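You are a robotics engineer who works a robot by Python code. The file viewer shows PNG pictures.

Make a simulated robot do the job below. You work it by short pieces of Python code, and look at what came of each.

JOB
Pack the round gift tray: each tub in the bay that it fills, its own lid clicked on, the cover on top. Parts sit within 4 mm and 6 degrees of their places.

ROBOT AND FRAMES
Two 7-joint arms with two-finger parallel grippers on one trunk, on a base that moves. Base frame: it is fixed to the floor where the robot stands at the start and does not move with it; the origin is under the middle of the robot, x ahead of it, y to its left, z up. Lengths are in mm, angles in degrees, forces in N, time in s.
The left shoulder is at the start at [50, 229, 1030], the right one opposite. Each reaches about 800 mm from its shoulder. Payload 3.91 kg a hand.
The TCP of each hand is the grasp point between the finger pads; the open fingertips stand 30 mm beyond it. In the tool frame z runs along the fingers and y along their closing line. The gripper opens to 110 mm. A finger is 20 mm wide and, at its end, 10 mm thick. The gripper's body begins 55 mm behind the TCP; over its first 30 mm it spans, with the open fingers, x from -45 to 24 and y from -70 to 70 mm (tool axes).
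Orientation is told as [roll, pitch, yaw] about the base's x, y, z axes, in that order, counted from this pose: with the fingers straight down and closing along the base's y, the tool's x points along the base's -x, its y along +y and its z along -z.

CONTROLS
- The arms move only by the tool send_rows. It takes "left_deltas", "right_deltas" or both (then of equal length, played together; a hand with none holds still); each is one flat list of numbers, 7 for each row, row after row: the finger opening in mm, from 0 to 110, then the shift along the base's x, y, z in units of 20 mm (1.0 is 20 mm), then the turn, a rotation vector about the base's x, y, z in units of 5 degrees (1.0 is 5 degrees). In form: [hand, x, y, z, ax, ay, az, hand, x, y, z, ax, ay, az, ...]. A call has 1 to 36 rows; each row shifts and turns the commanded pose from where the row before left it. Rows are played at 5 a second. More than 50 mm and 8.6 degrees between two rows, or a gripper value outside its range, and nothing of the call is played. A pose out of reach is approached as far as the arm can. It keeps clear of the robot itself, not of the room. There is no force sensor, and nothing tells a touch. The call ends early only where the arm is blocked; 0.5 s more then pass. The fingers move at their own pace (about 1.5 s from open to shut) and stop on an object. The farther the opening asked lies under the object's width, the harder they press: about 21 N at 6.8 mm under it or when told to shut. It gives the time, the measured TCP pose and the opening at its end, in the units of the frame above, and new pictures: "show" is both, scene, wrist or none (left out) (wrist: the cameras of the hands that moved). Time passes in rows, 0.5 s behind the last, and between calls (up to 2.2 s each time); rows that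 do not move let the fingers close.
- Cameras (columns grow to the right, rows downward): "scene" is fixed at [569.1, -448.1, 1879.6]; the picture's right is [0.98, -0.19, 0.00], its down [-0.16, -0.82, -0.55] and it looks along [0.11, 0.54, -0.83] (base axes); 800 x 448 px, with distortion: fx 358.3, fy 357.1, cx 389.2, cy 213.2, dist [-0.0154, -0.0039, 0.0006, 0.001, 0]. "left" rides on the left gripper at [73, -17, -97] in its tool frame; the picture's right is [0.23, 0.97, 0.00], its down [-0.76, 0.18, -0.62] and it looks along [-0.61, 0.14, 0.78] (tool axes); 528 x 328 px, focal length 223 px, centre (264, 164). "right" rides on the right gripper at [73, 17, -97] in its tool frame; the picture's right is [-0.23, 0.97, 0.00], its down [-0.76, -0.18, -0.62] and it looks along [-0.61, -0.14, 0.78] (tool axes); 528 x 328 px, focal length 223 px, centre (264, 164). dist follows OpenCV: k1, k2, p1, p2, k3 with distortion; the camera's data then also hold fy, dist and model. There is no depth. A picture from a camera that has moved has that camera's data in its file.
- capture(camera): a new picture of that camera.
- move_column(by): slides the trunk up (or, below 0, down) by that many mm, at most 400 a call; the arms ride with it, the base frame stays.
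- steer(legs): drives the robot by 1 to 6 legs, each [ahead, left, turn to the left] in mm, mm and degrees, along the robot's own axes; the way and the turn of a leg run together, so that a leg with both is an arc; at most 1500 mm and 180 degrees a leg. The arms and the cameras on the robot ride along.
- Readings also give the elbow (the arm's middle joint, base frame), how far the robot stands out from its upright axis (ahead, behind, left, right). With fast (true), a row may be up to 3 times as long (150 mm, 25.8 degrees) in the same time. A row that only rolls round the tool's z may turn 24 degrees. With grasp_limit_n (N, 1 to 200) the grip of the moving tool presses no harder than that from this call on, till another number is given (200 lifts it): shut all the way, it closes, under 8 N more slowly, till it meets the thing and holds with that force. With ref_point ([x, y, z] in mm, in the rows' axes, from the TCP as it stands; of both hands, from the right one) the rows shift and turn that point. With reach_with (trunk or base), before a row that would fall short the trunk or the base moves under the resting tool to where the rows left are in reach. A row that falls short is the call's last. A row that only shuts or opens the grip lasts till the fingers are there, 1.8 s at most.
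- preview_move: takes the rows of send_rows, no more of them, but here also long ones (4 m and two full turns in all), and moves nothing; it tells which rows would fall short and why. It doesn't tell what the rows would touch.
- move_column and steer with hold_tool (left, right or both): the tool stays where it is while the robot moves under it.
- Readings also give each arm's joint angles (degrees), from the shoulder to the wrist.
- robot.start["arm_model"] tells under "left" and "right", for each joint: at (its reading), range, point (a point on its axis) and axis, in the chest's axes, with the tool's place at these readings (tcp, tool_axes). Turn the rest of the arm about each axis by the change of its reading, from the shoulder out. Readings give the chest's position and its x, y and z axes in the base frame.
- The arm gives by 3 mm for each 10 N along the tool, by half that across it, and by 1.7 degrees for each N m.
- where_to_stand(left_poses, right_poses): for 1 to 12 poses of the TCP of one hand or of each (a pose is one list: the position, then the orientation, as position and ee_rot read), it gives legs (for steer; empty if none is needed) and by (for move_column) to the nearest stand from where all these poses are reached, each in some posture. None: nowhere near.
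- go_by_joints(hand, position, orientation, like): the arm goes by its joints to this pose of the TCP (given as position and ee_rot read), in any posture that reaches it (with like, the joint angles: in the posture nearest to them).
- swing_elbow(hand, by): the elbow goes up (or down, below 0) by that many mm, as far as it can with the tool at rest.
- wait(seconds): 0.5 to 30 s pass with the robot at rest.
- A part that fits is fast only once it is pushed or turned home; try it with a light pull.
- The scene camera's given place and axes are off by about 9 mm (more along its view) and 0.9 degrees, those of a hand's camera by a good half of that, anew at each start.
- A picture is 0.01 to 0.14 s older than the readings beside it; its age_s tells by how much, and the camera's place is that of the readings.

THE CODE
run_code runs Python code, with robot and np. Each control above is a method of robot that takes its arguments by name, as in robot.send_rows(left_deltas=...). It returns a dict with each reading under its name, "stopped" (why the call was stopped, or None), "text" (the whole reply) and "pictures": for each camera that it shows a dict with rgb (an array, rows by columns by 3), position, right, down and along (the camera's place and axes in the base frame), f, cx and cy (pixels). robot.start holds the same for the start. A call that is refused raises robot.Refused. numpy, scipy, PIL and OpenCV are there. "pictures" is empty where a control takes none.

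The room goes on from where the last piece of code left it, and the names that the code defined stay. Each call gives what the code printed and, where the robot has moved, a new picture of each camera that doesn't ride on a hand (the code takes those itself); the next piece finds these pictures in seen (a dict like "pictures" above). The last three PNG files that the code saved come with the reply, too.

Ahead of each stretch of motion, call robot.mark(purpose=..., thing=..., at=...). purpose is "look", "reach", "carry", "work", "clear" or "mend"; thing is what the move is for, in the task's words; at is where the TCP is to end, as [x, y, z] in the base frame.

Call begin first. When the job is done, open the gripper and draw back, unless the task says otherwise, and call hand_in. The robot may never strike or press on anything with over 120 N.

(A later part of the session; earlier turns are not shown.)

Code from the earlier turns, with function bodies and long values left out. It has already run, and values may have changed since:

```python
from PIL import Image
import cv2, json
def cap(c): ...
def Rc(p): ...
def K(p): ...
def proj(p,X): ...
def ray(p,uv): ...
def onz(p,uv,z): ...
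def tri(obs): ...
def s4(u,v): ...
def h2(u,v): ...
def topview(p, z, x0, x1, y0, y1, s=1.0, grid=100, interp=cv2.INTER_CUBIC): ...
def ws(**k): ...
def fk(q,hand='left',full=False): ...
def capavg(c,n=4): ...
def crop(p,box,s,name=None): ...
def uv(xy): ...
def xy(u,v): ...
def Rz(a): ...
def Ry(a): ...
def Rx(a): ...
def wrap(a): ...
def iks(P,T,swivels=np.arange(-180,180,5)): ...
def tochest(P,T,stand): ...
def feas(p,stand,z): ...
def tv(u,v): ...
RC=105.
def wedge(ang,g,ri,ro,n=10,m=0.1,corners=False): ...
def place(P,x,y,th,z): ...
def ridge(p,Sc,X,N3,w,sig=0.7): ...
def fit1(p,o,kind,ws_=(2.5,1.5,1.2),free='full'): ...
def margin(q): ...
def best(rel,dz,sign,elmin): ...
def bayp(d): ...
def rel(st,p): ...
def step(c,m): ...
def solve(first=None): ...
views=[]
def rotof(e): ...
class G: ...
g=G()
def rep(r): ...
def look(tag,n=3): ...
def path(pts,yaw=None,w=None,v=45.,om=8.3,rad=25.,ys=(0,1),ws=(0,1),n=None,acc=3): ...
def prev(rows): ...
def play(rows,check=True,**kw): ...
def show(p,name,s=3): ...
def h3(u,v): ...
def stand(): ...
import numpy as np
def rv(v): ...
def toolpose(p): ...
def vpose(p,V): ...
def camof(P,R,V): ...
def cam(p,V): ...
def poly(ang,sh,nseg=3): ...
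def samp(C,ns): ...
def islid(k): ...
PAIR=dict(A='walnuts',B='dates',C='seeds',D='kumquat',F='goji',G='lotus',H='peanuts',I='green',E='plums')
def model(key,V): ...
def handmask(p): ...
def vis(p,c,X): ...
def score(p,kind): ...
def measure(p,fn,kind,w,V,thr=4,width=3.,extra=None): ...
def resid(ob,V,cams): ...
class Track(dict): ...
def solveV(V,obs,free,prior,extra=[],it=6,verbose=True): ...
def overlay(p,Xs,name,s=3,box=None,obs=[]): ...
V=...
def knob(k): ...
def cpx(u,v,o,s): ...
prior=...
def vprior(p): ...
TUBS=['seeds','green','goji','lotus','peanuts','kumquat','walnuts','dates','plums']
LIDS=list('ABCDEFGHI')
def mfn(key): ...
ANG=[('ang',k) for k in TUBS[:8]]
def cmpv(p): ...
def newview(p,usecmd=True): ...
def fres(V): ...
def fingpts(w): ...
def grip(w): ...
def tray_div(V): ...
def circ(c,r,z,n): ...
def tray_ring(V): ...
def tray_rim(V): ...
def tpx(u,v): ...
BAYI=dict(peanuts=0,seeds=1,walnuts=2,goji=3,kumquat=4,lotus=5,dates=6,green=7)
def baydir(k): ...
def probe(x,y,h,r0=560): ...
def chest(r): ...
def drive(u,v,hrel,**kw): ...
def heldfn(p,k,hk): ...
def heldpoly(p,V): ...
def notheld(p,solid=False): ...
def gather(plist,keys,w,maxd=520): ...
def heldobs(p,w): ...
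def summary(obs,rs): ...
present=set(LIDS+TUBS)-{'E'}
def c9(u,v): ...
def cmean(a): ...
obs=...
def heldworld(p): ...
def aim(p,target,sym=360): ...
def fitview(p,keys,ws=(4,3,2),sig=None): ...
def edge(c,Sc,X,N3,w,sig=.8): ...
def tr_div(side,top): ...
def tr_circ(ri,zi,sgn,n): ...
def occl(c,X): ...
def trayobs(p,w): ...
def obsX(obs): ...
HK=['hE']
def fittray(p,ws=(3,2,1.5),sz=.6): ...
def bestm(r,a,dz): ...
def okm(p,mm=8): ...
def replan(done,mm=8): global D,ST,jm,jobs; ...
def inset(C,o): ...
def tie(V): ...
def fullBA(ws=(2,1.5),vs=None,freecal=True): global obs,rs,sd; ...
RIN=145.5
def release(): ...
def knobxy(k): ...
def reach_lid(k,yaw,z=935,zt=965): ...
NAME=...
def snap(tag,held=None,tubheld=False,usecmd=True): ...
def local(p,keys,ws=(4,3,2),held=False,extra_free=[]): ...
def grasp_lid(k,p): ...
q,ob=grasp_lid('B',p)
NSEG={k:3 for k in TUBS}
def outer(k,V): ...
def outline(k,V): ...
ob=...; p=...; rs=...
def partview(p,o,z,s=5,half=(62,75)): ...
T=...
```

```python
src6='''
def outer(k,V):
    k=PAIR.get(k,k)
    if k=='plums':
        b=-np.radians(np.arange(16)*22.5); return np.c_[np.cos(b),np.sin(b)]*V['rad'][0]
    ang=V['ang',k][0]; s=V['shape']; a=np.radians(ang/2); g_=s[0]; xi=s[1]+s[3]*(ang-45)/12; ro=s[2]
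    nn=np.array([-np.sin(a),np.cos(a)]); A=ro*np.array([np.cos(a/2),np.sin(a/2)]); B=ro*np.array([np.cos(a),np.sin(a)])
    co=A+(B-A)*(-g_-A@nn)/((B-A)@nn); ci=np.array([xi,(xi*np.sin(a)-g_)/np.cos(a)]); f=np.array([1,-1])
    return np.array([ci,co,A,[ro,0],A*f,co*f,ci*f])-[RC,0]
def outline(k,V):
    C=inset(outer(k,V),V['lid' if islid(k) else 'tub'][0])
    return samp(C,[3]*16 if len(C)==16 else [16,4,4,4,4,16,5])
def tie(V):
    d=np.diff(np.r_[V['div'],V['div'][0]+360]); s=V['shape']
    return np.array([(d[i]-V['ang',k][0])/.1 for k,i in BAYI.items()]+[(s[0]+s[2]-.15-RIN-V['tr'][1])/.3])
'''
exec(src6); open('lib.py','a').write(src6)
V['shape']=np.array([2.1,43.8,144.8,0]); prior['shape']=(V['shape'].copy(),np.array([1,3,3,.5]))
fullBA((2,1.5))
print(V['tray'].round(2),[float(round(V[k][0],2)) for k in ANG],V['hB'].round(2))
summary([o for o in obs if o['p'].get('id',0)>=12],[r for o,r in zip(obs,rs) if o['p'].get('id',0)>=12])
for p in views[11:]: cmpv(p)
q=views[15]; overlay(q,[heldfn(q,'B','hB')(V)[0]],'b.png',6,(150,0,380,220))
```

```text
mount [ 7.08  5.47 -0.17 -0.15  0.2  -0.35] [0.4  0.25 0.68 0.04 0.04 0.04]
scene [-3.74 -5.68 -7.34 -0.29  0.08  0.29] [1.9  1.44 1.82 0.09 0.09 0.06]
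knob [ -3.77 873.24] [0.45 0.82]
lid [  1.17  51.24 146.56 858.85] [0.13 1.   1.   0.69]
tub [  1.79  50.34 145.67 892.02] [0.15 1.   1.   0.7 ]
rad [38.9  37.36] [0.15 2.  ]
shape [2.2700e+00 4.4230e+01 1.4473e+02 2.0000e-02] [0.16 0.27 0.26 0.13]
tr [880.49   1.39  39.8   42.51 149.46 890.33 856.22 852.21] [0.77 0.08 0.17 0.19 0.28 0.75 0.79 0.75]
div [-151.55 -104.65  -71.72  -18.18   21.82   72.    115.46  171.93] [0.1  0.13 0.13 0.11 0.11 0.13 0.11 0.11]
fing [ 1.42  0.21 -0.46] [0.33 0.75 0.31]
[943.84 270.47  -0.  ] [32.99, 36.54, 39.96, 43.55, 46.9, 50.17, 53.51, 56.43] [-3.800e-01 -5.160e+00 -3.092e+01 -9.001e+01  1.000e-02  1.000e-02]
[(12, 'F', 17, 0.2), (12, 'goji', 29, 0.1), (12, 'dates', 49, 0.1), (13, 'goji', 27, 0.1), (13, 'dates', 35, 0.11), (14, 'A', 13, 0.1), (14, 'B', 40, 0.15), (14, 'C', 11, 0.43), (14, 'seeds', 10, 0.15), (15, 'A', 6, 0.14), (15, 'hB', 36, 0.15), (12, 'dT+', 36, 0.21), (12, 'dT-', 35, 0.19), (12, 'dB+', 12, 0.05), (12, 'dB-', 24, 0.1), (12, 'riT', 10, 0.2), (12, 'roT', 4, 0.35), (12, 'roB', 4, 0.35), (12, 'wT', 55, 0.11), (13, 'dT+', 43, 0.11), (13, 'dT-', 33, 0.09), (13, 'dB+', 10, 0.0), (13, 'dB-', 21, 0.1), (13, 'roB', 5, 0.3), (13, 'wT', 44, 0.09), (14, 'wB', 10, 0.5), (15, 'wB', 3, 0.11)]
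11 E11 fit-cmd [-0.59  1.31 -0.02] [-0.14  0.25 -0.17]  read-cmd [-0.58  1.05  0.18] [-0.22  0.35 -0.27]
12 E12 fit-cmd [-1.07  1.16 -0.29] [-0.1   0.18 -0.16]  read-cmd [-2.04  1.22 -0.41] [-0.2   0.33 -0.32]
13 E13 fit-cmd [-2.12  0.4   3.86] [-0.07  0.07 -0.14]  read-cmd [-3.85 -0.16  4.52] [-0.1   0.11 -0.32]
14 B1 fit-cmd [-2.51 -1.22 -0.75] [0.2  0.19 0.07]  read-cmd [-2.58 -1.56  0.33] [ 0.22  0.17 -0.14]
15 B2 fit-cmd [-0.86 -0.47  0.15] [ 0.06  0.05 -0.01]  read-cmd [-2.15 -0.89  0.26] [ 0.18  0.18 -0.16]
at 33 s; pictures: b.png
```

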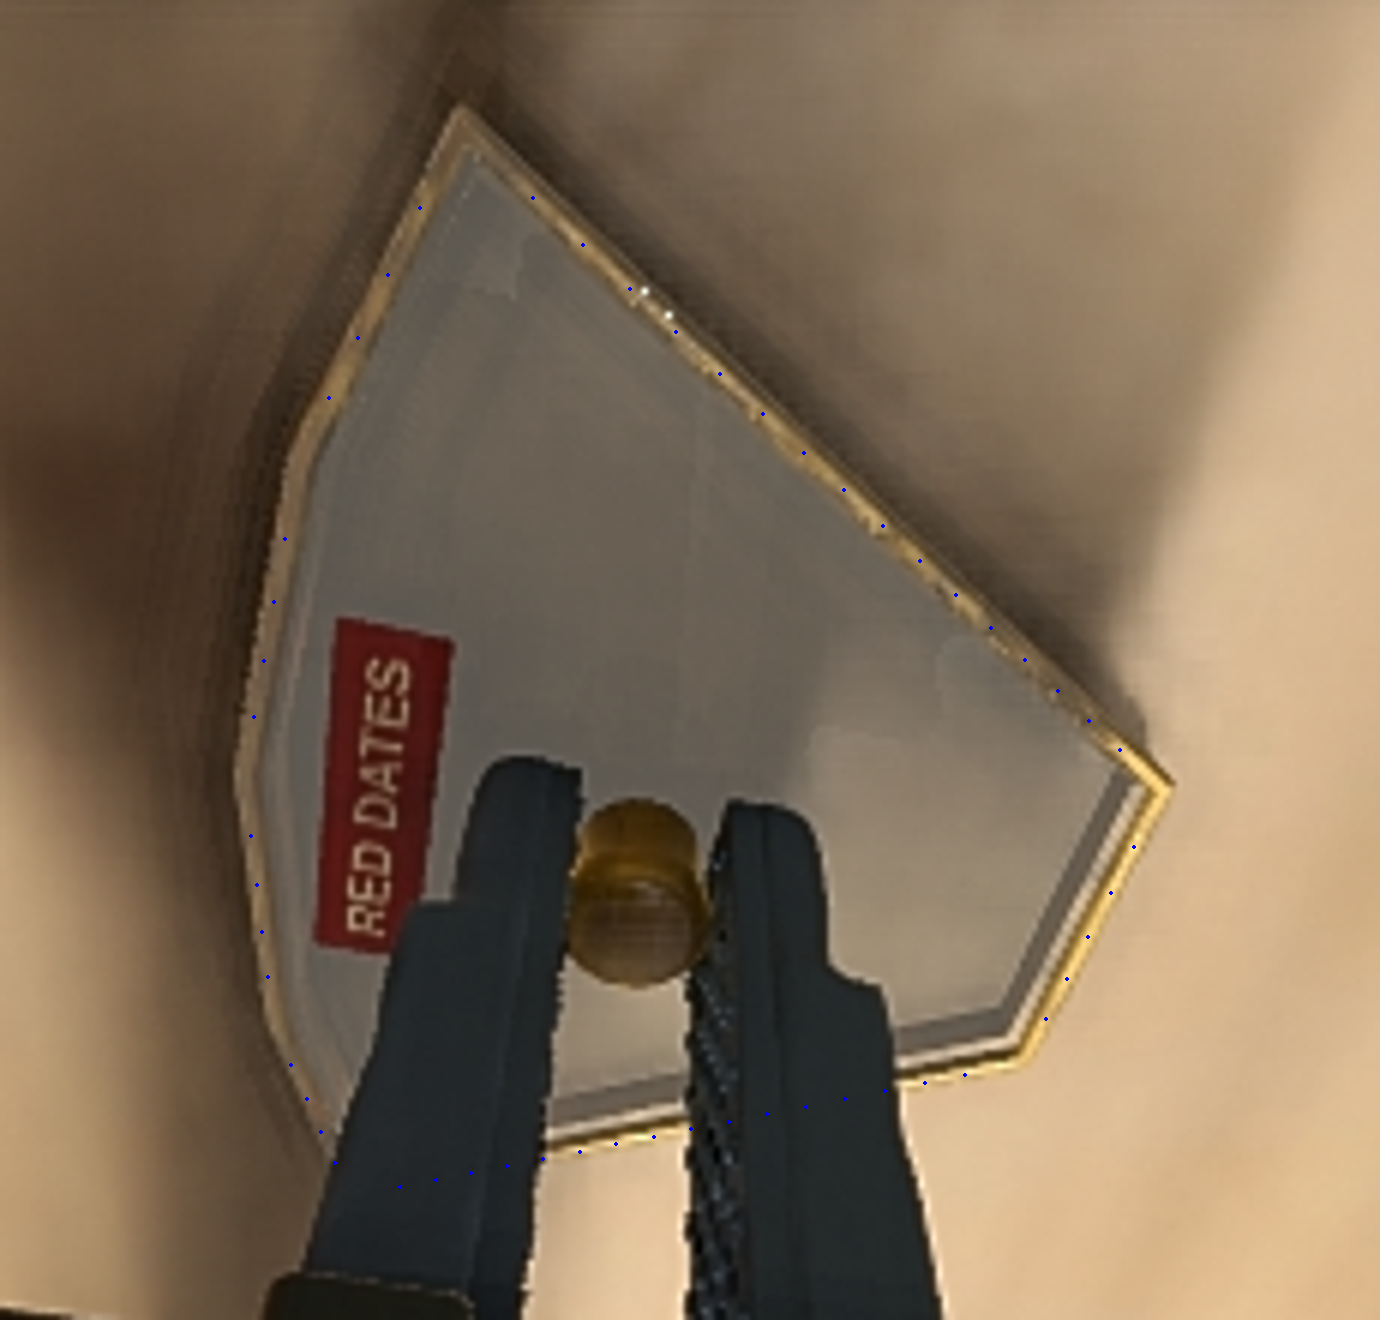

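```python
def pose_for(k,target,near):
    """tool xy and yaw (unwrapped near 'near') that put held lid k at target (x,y,th)"""
    h=V['h'+k]; yw=near+wrap(target[2]-h[3]-near); return np.array(target[:2])-Rz(yw)[:2,:2]@h[:2],yw
def to_tub(k,near,z=952,zt=965):
    t,yw=pose_for(k,V[PAIR[k]],near); t=t-g.off
    robot.mark(purpose='carry',thing='lid of the %s tub'%NAME[PAIR[k]],at=[t[0],t[1],925])
    up=[[g.P[0],g.P[1],zt]] if g.P[2]<zt-5 else []
    if not play(path(up+[[*t,zt],[*t,z]],yaw=yw,rad=45,ys=(.12 if up else 0,.95))): return None,None
    p=snap(k+'3',(k,'h'+k)); ob=local(p,[PAIR[k]],held=True); print(V['h'+k].round(2))
    aim(p,V[PAIR[k]])
    overlay(p,[model(PAIR[k],V)[0],heldfn(p,k,'h'+k)(V)[0]],'a.png',6,(130,0,400,230)); return p,ob
g.off=np.array([-1.2,0.])
p,ob=to_tub('B',73)
```

```text
t 37.7 pos [687.  502.8 949.7] rot [0.1, -0.1, 73.2] w 14.0 err [-3.3 -1.8 -2.3] [0.12 0.07 0.03] stop None
   q [65.3, 145.8, -105.8, 89.1, -66.7, 62.1, -122.8] elbow [434.1, 411.0, 1273.3] base [228.3, 4.2, -49.5] chest z 1175.5
[(16, 'G', 33, 0.18), (16, 'H', 17, 0.32), (16, 'dates', 13, 0.21), (16, 'peanuts', 30, 0.1), (16, 'walnuts', 16, 0.22), (16, 'hB', 35, 0.11)]
16 B3 fit-cmd [-1.97 -0.45 -1.29] [0.24 0.2  0.25]  read-cmd [-3.31 -0.22 -1.68] [0.18 0.07 0.13]
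dates [694.01 503.19 -17.19]
[-4.100e-01 -5.060e+00 -3.079e+01 -9.010e+01 -9.000e-02 -8.000e-02]
shift [1.11 0.78] turn -0.51
at 38 s; pictures: scene, a.png
```

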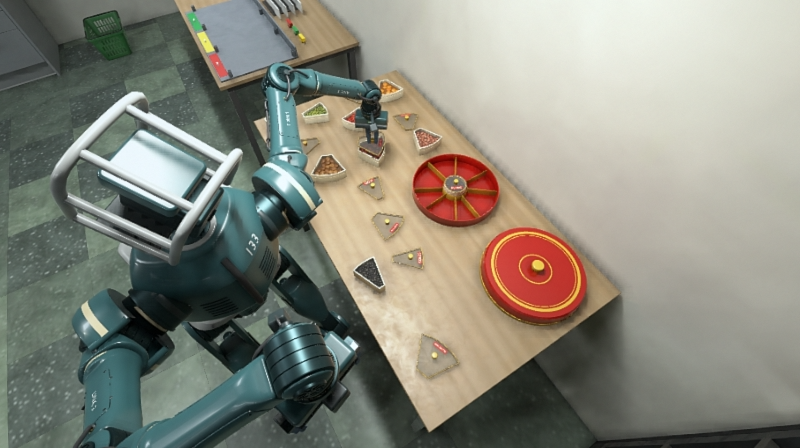

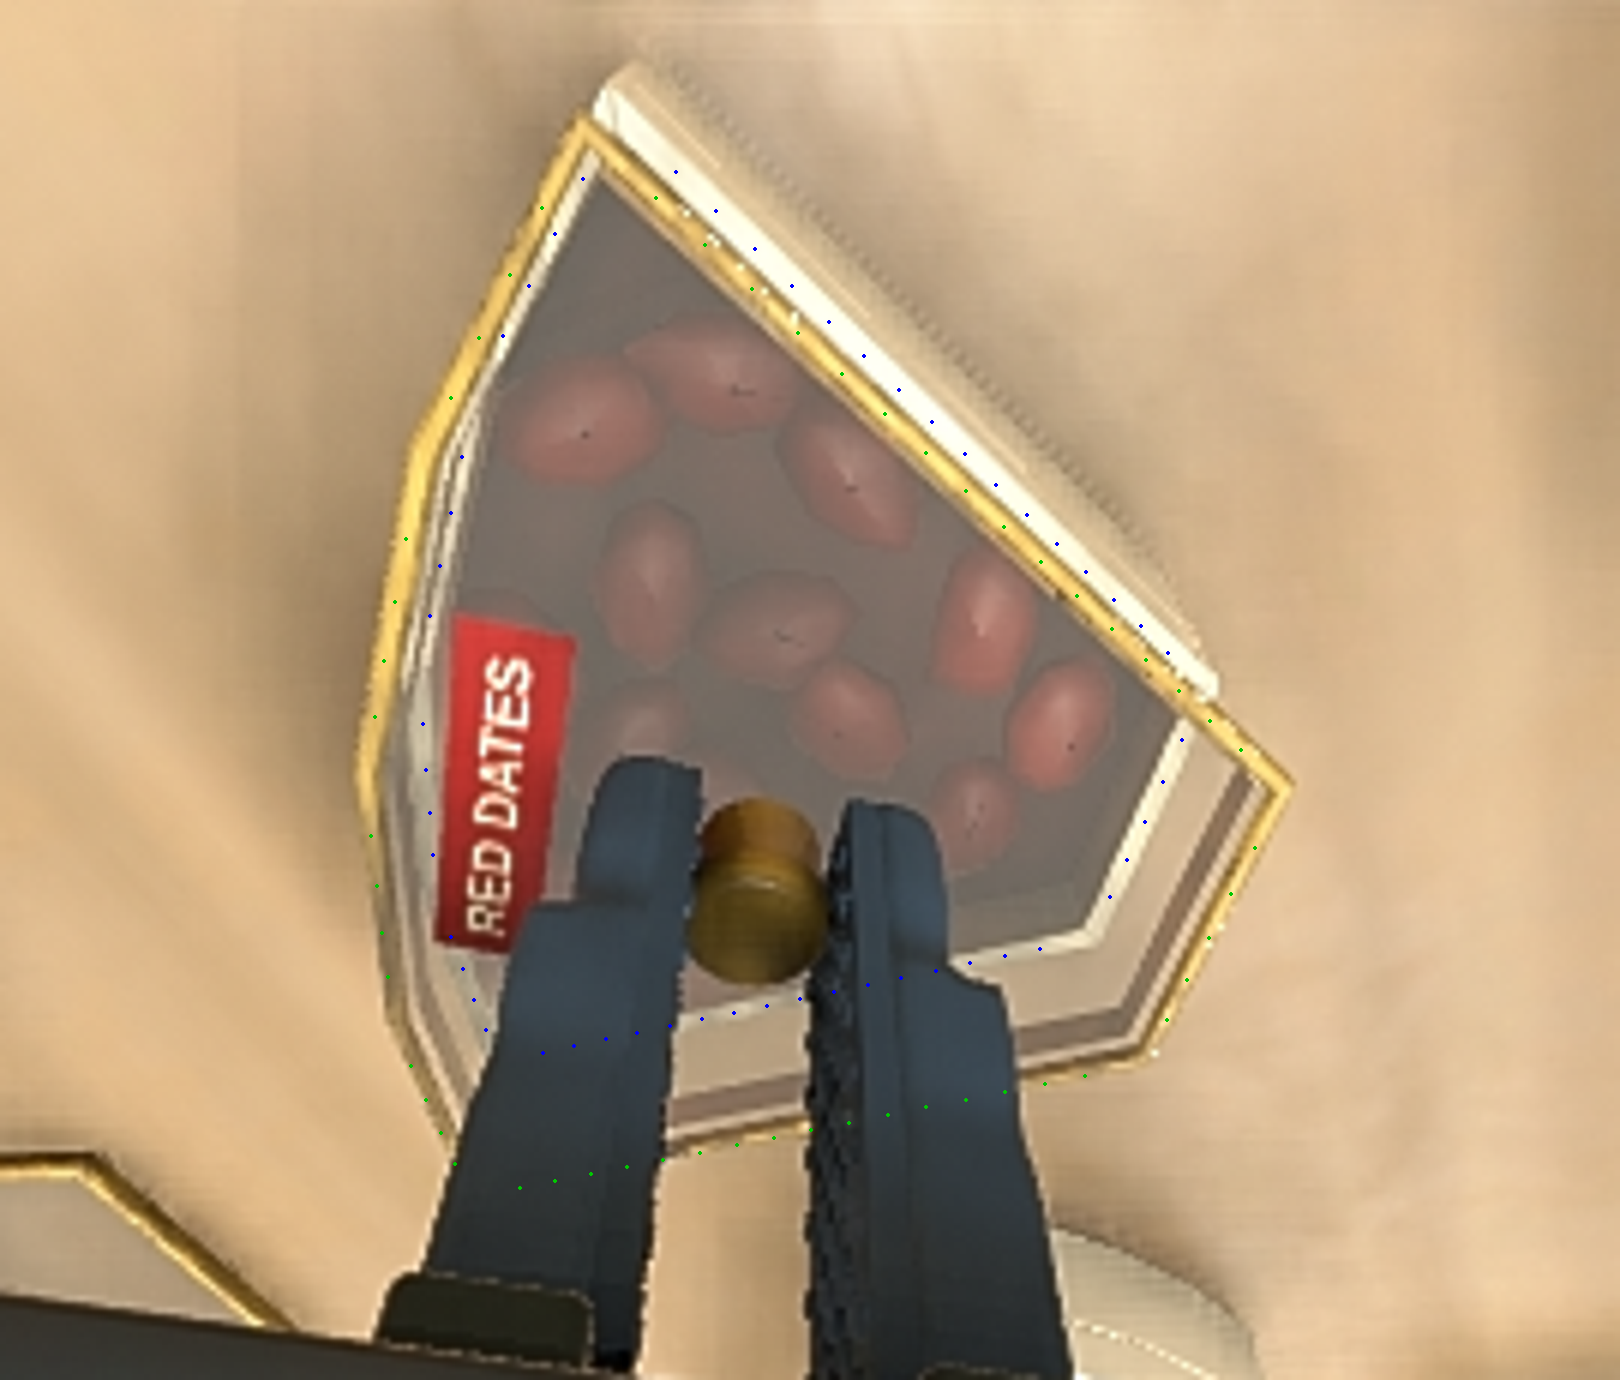

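```python
src7='''
def rimfn(k,o):
    def fn(V):
        C=inset(outer(k,V),o(V)); P,N=samp(C,[3]*16 if len(C)==16 else [20,5,5,5,5,20,6]); t=V[k]
        return place(P,*t,V['tub'][3]),place(N,0,0,t[2],0)*(1 if o(V)<1.5 else -1)
    return fn
def rimobs(p,k,w):
    c=cam(p,V); Sc=score(p,'white'); out=[]; m=np.zeros(Sc.shape,np.uint8)
    if p.get('held'):
        H=cv2.convexHull(heldpoly(p,V).round().astype(np.int32)); cv2.polylines(m,[H],True,1,8)
        ins=np.zeros_like(m); cv2.fillConvexPoly(ins,H,1); I=p['rgb'].astype(float)
        red=((I[...,0]>1.9*I[...,1])&(ins>0)).astype(np.uint8); m|=cv2.dilate(cv2.morphologyEx(red,cv2.MORPH_CLOSE,np.ones((7,7),np.uint8)),np.ones((5,5),np.uint8))
        Pt,R=vpose(p,V); kk=proj(c,np.array([[x,y,z] for x in(-9,9) for y in(-9,9) for z in(15,32)])@R.T+Pt); cv2.fillConvexPoly(m,cv2.convexHull(kk.round().astype(np.int32)),1)
    for nm,o in[('out',lambda V:V['rimo'][0]),('in',lambda V:V['rimo'][1])]:
        fn=rimfn(k,o); X,N=fn(V); ui=np.clip(proj(c,X).round().astype(int),0,[527,327]); ok=vis(p,c,X)&(m[ui[:,1],ui[:,0]]==0)
        if ok.sum()<3: continue
        q,n,st=edge(c,Sc,X[ok],N[ok],w); gd=st>12
        if gd.sum()>=3: out.append(dict(p=p,fn=fn,idx=np.where(ok)[0][gd],q=q[gd],n=n[gd],k=k+nm,s=.7))
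    return out
'''
exec(src7); open('lib.py','a').write(src7)
V['rimo']=np.array([0,3.4]); prior['rimo']=(V['rimo'].copy(),.4)
def fit_tub(p,k):
    t=PAIR[k]; pr=dict(prior); pr[t]=(V[t].copy(),np.array([1.5,1.5,1.]))
    for w in (2.5,2,1.5):
        ob=gather([p],sorted(p['present']),w,380)+heldobs(p,2)+rimobs(p,t,w)
        sd,rs=solveV(V,ob,[('v',p['id']),t,'h'+k,'rimo'],pr)
    summary(ob,rs); cmpv(p); print(V[t].round(2),sd[t].round(2),V['h'+k].round(2),V['rimo'].round(2))
    r=aim(p,V[t]); overlay(p,obsX([o for o in ob if o['k'] in(t+'out',t+'in','h'+k)]),'a.png',6,(130,0,400,230)); return r
xy_,yw=fit_tub(p,'B')
print(prev(path([[*xy_,940],[*xy_,917]],yaw=yw,v=7)))
```

```text
[(16, 'G', 33, 0.21), (16, 'H', 17, 0.31), (16, 'dates', 12, 0.1), (16, 'peanuts', 30, 0.11), (16, 'walnuts', 16, 0.2), (16, 'hB', 36, 0.1), (16, 'datesout', 34, 0.05), (16, 'datesin', 16, 0.03)]
16 B3 fit-cmd [-2.01 -0.44 -1.32] [0.25 0.19 0.25]  read-cmd [-3.31 -0.22 -1.68] [0.18 0.07 0.13]
[694.15 502.95 -17.05] [0.21 0.21 0.18] [-4.000e-01 -5.050e+00 -3.083e+01 -9.008e+01 -8.000e-02 -7.000e-02] [0.12 3.23]
shift [1.29 0.51] turn -0.39
every row is in reach
at 38 s; pictures: scene, a.png
```

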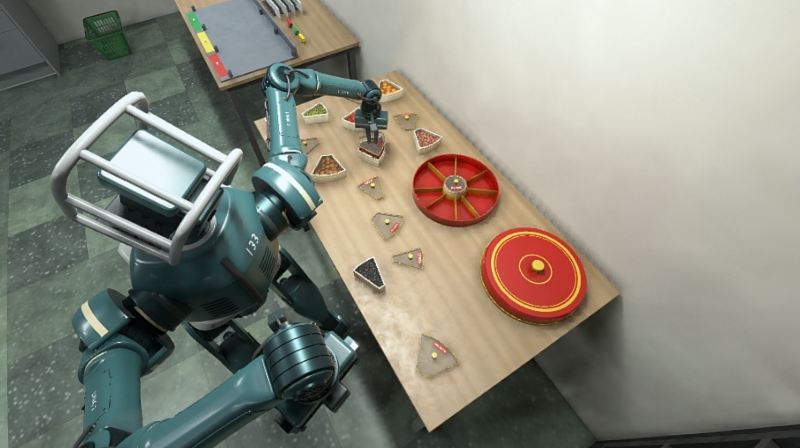

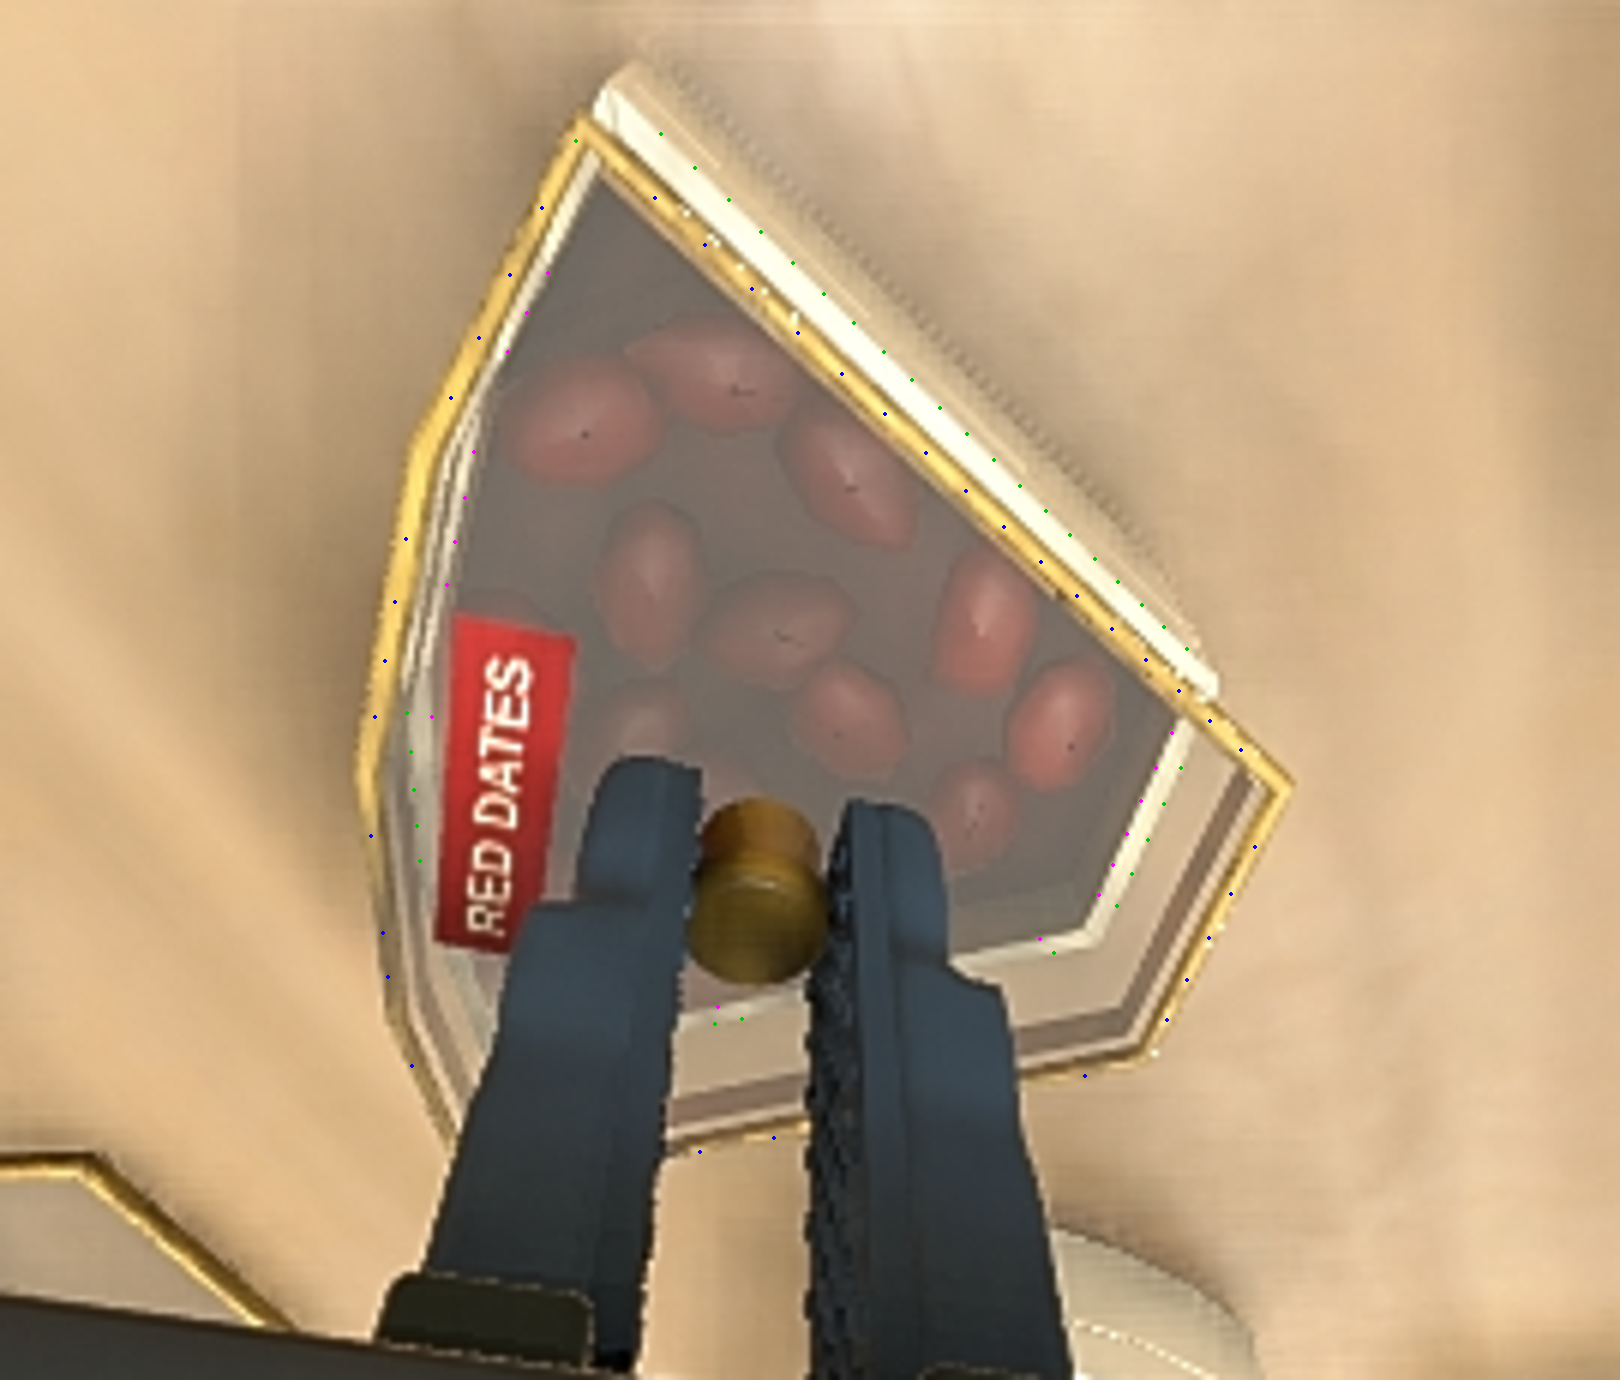

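```python
def press(k,p,xy_,yw,over=8.):
    Pt,R=vpose(p,V); zs=895-V['h'+k][2]-(Pt[2]-p['cP'][2])
    robot.mark(purpose='work',thing='click the lid on the %s tub'%NAME[PAIR[k]],at=[xy_[0],xy_[1],895-V['h'+k][2]])
    a=path([[*xy_,g.P[2]-7],[*xy_,zs-over]],yaw=yw,v=5.5,rad=3,ys=(0,.3),acc=2)
    if not play(a): return None
    present.discard(PAIR[k]); q=snap(k+'4',(k,'h'+k),True,usecmd=False); prior['v',q['id']]=(np.zeros(6),np.array([1.5,1.5,2,.25,.25,.25]))
    fitview(q,sorted(present),ws=(3,2)); print('lid at',heldworld(q)[0].round(2),round(heldworld(q)[1],2),'tub was',V[PAIR[k]].round(2))
    overlay(q,[heldfn(q,k,'h'+k)(V)[0]],'a.png',5,(130,0,400,230)); return q
q=press('B',p,xy_,yw)
```

```text
t 39.5 pos [688.6 504.9 926.6] rot [0.0, 0.0, 72.9] w 14.0 err [-3.  -0.2  7.4] [0.   0.   0.11] stop None
   q [67.9, 143.5, -109.7, 87.3, -67.6, 59.6, -123.2] elbow [441.7, 414.5, 1259.5] base [228.2, 4.1, -49.5] chest z 1177.1
[(17, 'G', 26, 0.34), (17, 'green', 15, 0.37), (17, 'lotus', 14, 0.29), (17, 'peanuts', 20, 0.26), (17, 'walnuts', 12, 0.2)]
17 B4 fit-cmd [-1.68  0.57  6.86] [-0.2   0.23  0.46]  read-cmd [-3.17 -0.19  6.9 ] [0.   0.07 0.1 ]
lid at [694.47 503.73 895.17] -16.84 tub was [694.15 502.95 -17.05]
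at 40 s; pictures: scene, a.png
```

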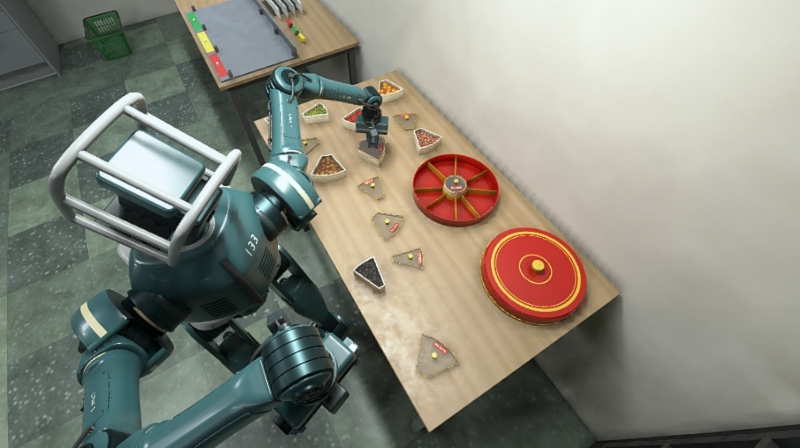

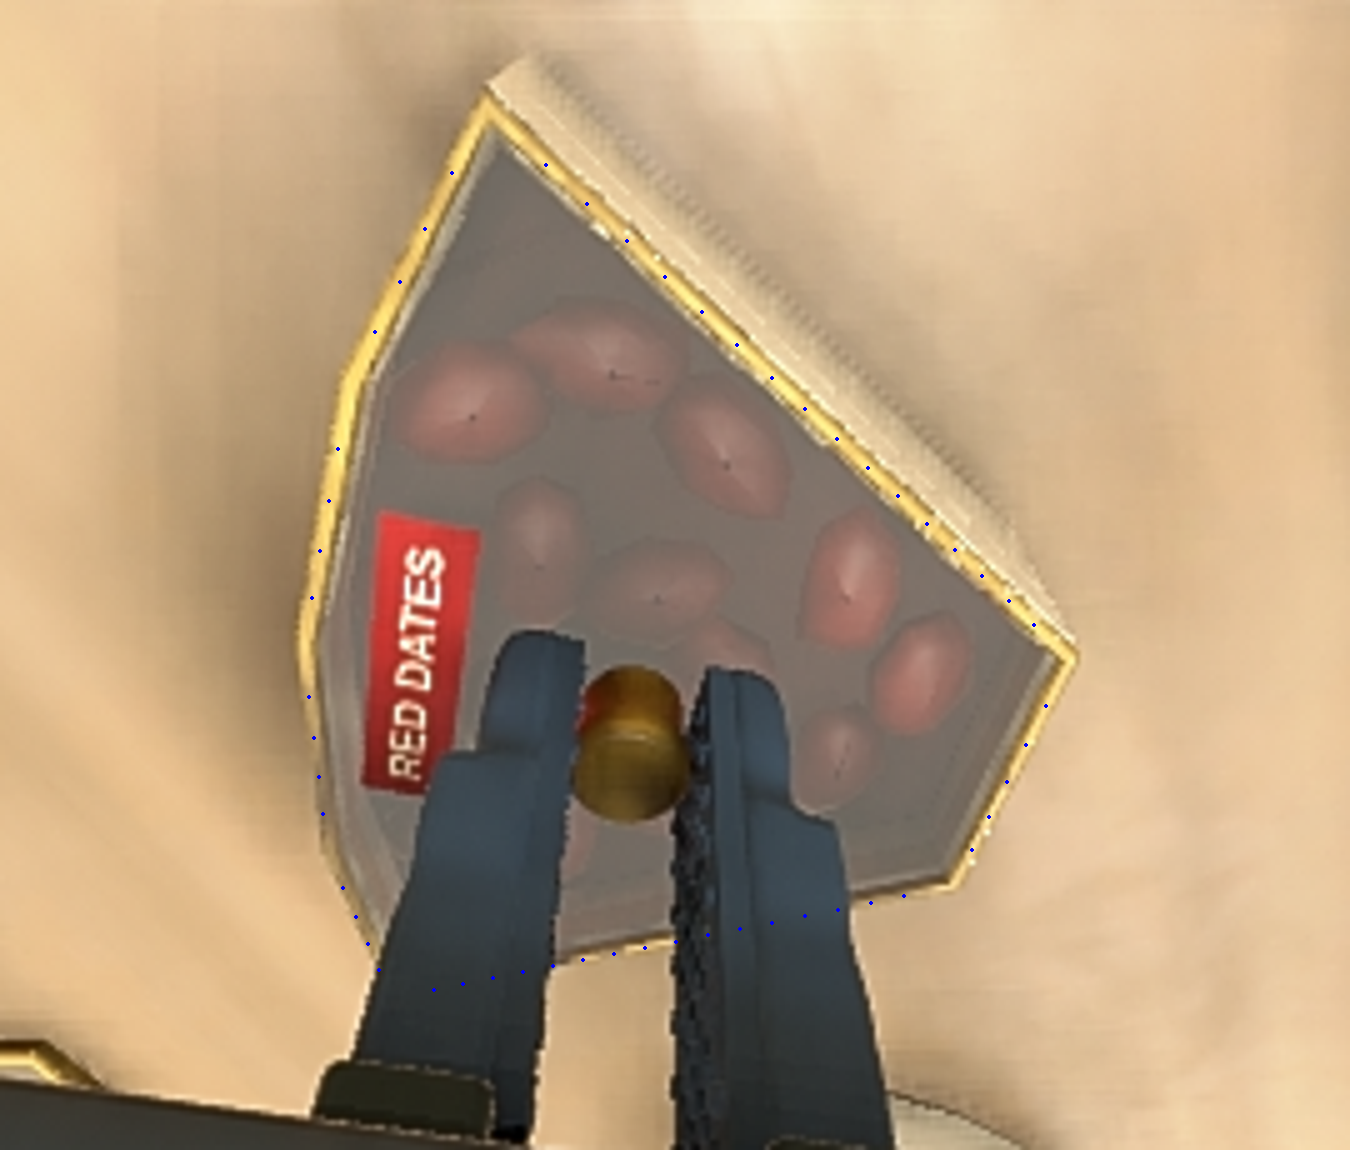

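```python
def pull(k,q):
    robot.mark(purpose='work',thing='check the %s lid with a light pull'%NAME[PAIR[k]],at=[g.P[0],g.P[1],955])
    play(path([[g.P[0],g.P[1],955]],v=12,acc=2))
    p=snap(k+'5',(k,'h'+k),True)
    W=dict(V); ob=heldobs(p,2); sd,rs=solveV(W,ob,['h'+k],prior); print('held now',W['h'+k].round(2),'was',V['h'+k].round(2))
    a=crop(q,(130,0,400,230),3.4); b=crop(p,(130,0,400,230),3.4); im=Image.new('RGB',(a.width*2,a.height)); im.paste(a,(0,0)); im.paste(b,(a.width,0)); im.save('a.png'); return p
p=pull('B',q)
```

```text
t 40.7 pos [688.6 504.3 955.4] rot [0.0, 0.4, 72.8] w 14.0 err [-3.  -0.8  0.4] [-0.38  0.12  0.01] stop None
   q [64.8, 145.6, -105.1, 88.3, -65.6, 62.9, -123.9] elbow [435.6, 408.1, 1278.3] base [228.2, 4.2, -49.5] chest z 1176.4
held now [ -0.41  -5.   -30.49 -90.17  -0.11  -0.15] was [-4.000e-01 -5.050e+00 -3.083e+01 -9.008e+01 -8.000e-02 -7.000e-02]
at 41 s; pictures: scene, a.png
```

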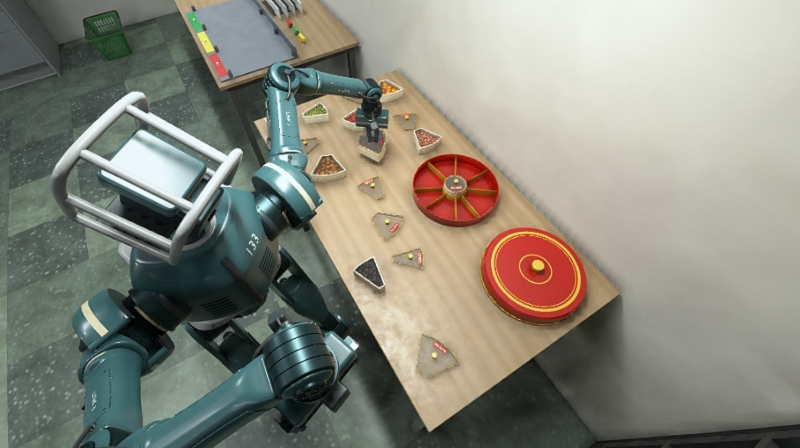

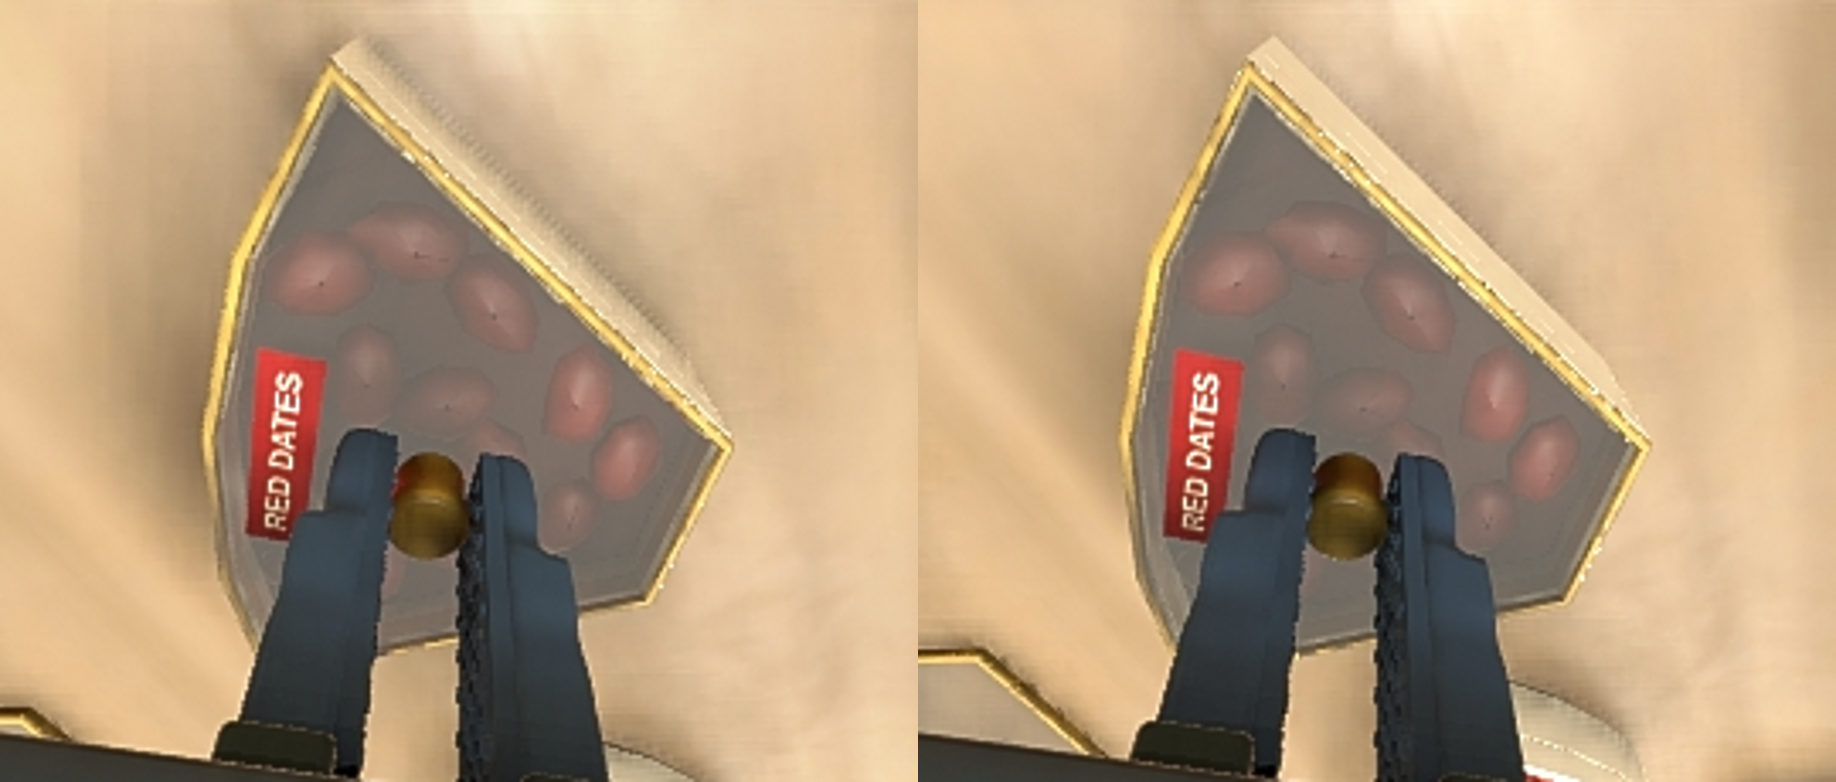

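```python
src8='''
def infn(k):
    def fn(V):
        P,N=outline(k,V); o=V['in',k]; return place(P,*o[:3],V['inz'][0]),place(N,0,0,o[2],0)
    return fn
def inobs(p,w):
    out=[]; ex=notheld(p,True)
    for k in p.get('inbay',[]):
        ob=measure(p,infn(k),'gold',w,V,thr=5,width=2.2,extra=ex)
        if ob: ob['k']='in'+k; ob['s']=.9; out.append(ob)
    return out
def baypose(t,dr=-.1):
    d=baydir(t); return np.array([V['tray'][0]+(RC+dr)*np.cos(np.radians(d)),V['tray'][1]+(RC+dr)*np.sin(np.radians(d)),d])
def clearances(k,pose):
    t=PAIR[k]; C=place(outer(k,V),*pose,0)[:,:2]-V['tray'][:2]; d=np.r_[V['div'],V['div'][0]+360]+V['tray'][2]; i=BAYI[t]; a0,a1=np.radians(d[i:i+2])
    return dict(left=(-(C[:2]@[-np.sin(a1),np.cos(a1)])-V['tr'][1]).round(2),right=((C[-2:]@[-np.sin(a0),np.cos(a0)])-V['tr'][1]).round(2),wall=(RIN-np.linalg.norm(C[1:6],axis=1)).round(2))
def fit_bay(p,k,sz=1.,ws=(4,3,2,1.5),img=True):
    hk=p['held'][1]; pr=dict(prior); m,s=prior['v',p['id']]; pr['v',p['id']]=(m,np.array([2,2,sz,.15,.15,.4]))
    ink=[('in',j) for j in p['inbay']]
    for j in ink: pr[j]=(V[j].copy(),np.array([.5,.5,.4]))
    pr[hk]=(V[hk].copy(),np.array([.3,.3,.2,.3,.15,.15]))
    for w in ws:
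        ob=trayobs(p,w)+inobs(p,min(w,2.5))+heldobs(p,1.5); sd,rs=solveV(V,ob,[('v',p['id']),hk]+ink,pr)
    summary(ob,rs); cmpv(p); print('sd',sd['v',p['id']].round(2),'held',V[hk].round(2)); c,th=heldworld(p)
    print('lid at',c.round(2),round(th,2),'bay',baypose(PAIR[k]).round(2),clearances(k,[c[0],c[1],th]))
    if img: overlay(p,obsX(ob),'a.png',3.4,(0,0,528,260))
    return aim(p,baypose(PAIR[k]))
def to_bay(k,near,z=968,zt=1000):
    V['t'+k]=V['h'+k].copy(); prior['t'+k]=(V['h'+k].copy(),np.array([.5,.5,.5,.5,.2,.2])); p=views[-1]; p['held']=(k,'t'+k); solveV(V,heldobs(p,2),['t'+k],prior)
    t,yw=pose_for(k,baypose(PAIR[k]),near); t=t-g.off
    robot.mark(purpose='carry',thing='%s tub with its lid'%NAME[PAIR[k]],at=[t[0],t[1],930])
    up=[[g.P[0],g.P[1],zt]] if g.P[2]<zt-5 else []
    if not play(path(up+[[*t,zt],[*t,z]],yaw=yw,rad=22,ys=(.1 if up else 0,.86))): return None
    return snap(k+'6',(k,'t'+k),True)
'''
exec(src8); open('lib.py','a').write(src8)
g.off=np.array([-1.7,.3])
p=to_bay('B',234)
xy_,yw=fit_bay(p,'B')
```

```text
t 46.5 pos [863.7 328.8 968.5] rot [0.2, 0.0, -126.4] w 14.0 err [-1.1 -0.2  0.5] [-0.12 -0.16 -0.18] stop None
   q [-5.3, 128.6, -68.6, 85.1, -15.9, 45.3, 37.7] elbow [644.1, 263.9, 1352.9] base [228.2, 4.2, -49.5] chest z 1178.0
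[(19, 'dT+', 23, 0.5), (19, 'dT-', 43, 0.2), (19, 'dB+', 22, 0.11), (19, 'dB-', 8, 0.16), (19, 'riT', 4, 0.22), (19, 'roB', 3, 0.08), (19, 'wT', 32, 0.09), (19, 'inE', 34, 0.11), (19, 'tB', 33, 0.1)]
19 B6 fit-cmd [ 0.75 -1.52  0.98] [-0.18 -0.01 -0.03]  read-cmd [-1.55 -1.45  0.34] [-0.14 -0.16 -0.18]
sd [0.26 0.32 0.45 0.1  0.09 0.08] held [ -0.34  -5.06 -30.67 -90.04  -0.12  -0.13]
lid at [861.71 330.62 938.29] 143.7 bay [859.3  332.58 143.69] {'left': array([-0.74, -0.73]), 'right': array([-0.44, -0.48]), 'wall': array([3.81, 3.84, 3.97, 3.91, 3.94])}
shift [-2.41  1.96] turn -0.01
at 47 s; pictures: scene, a.png
```

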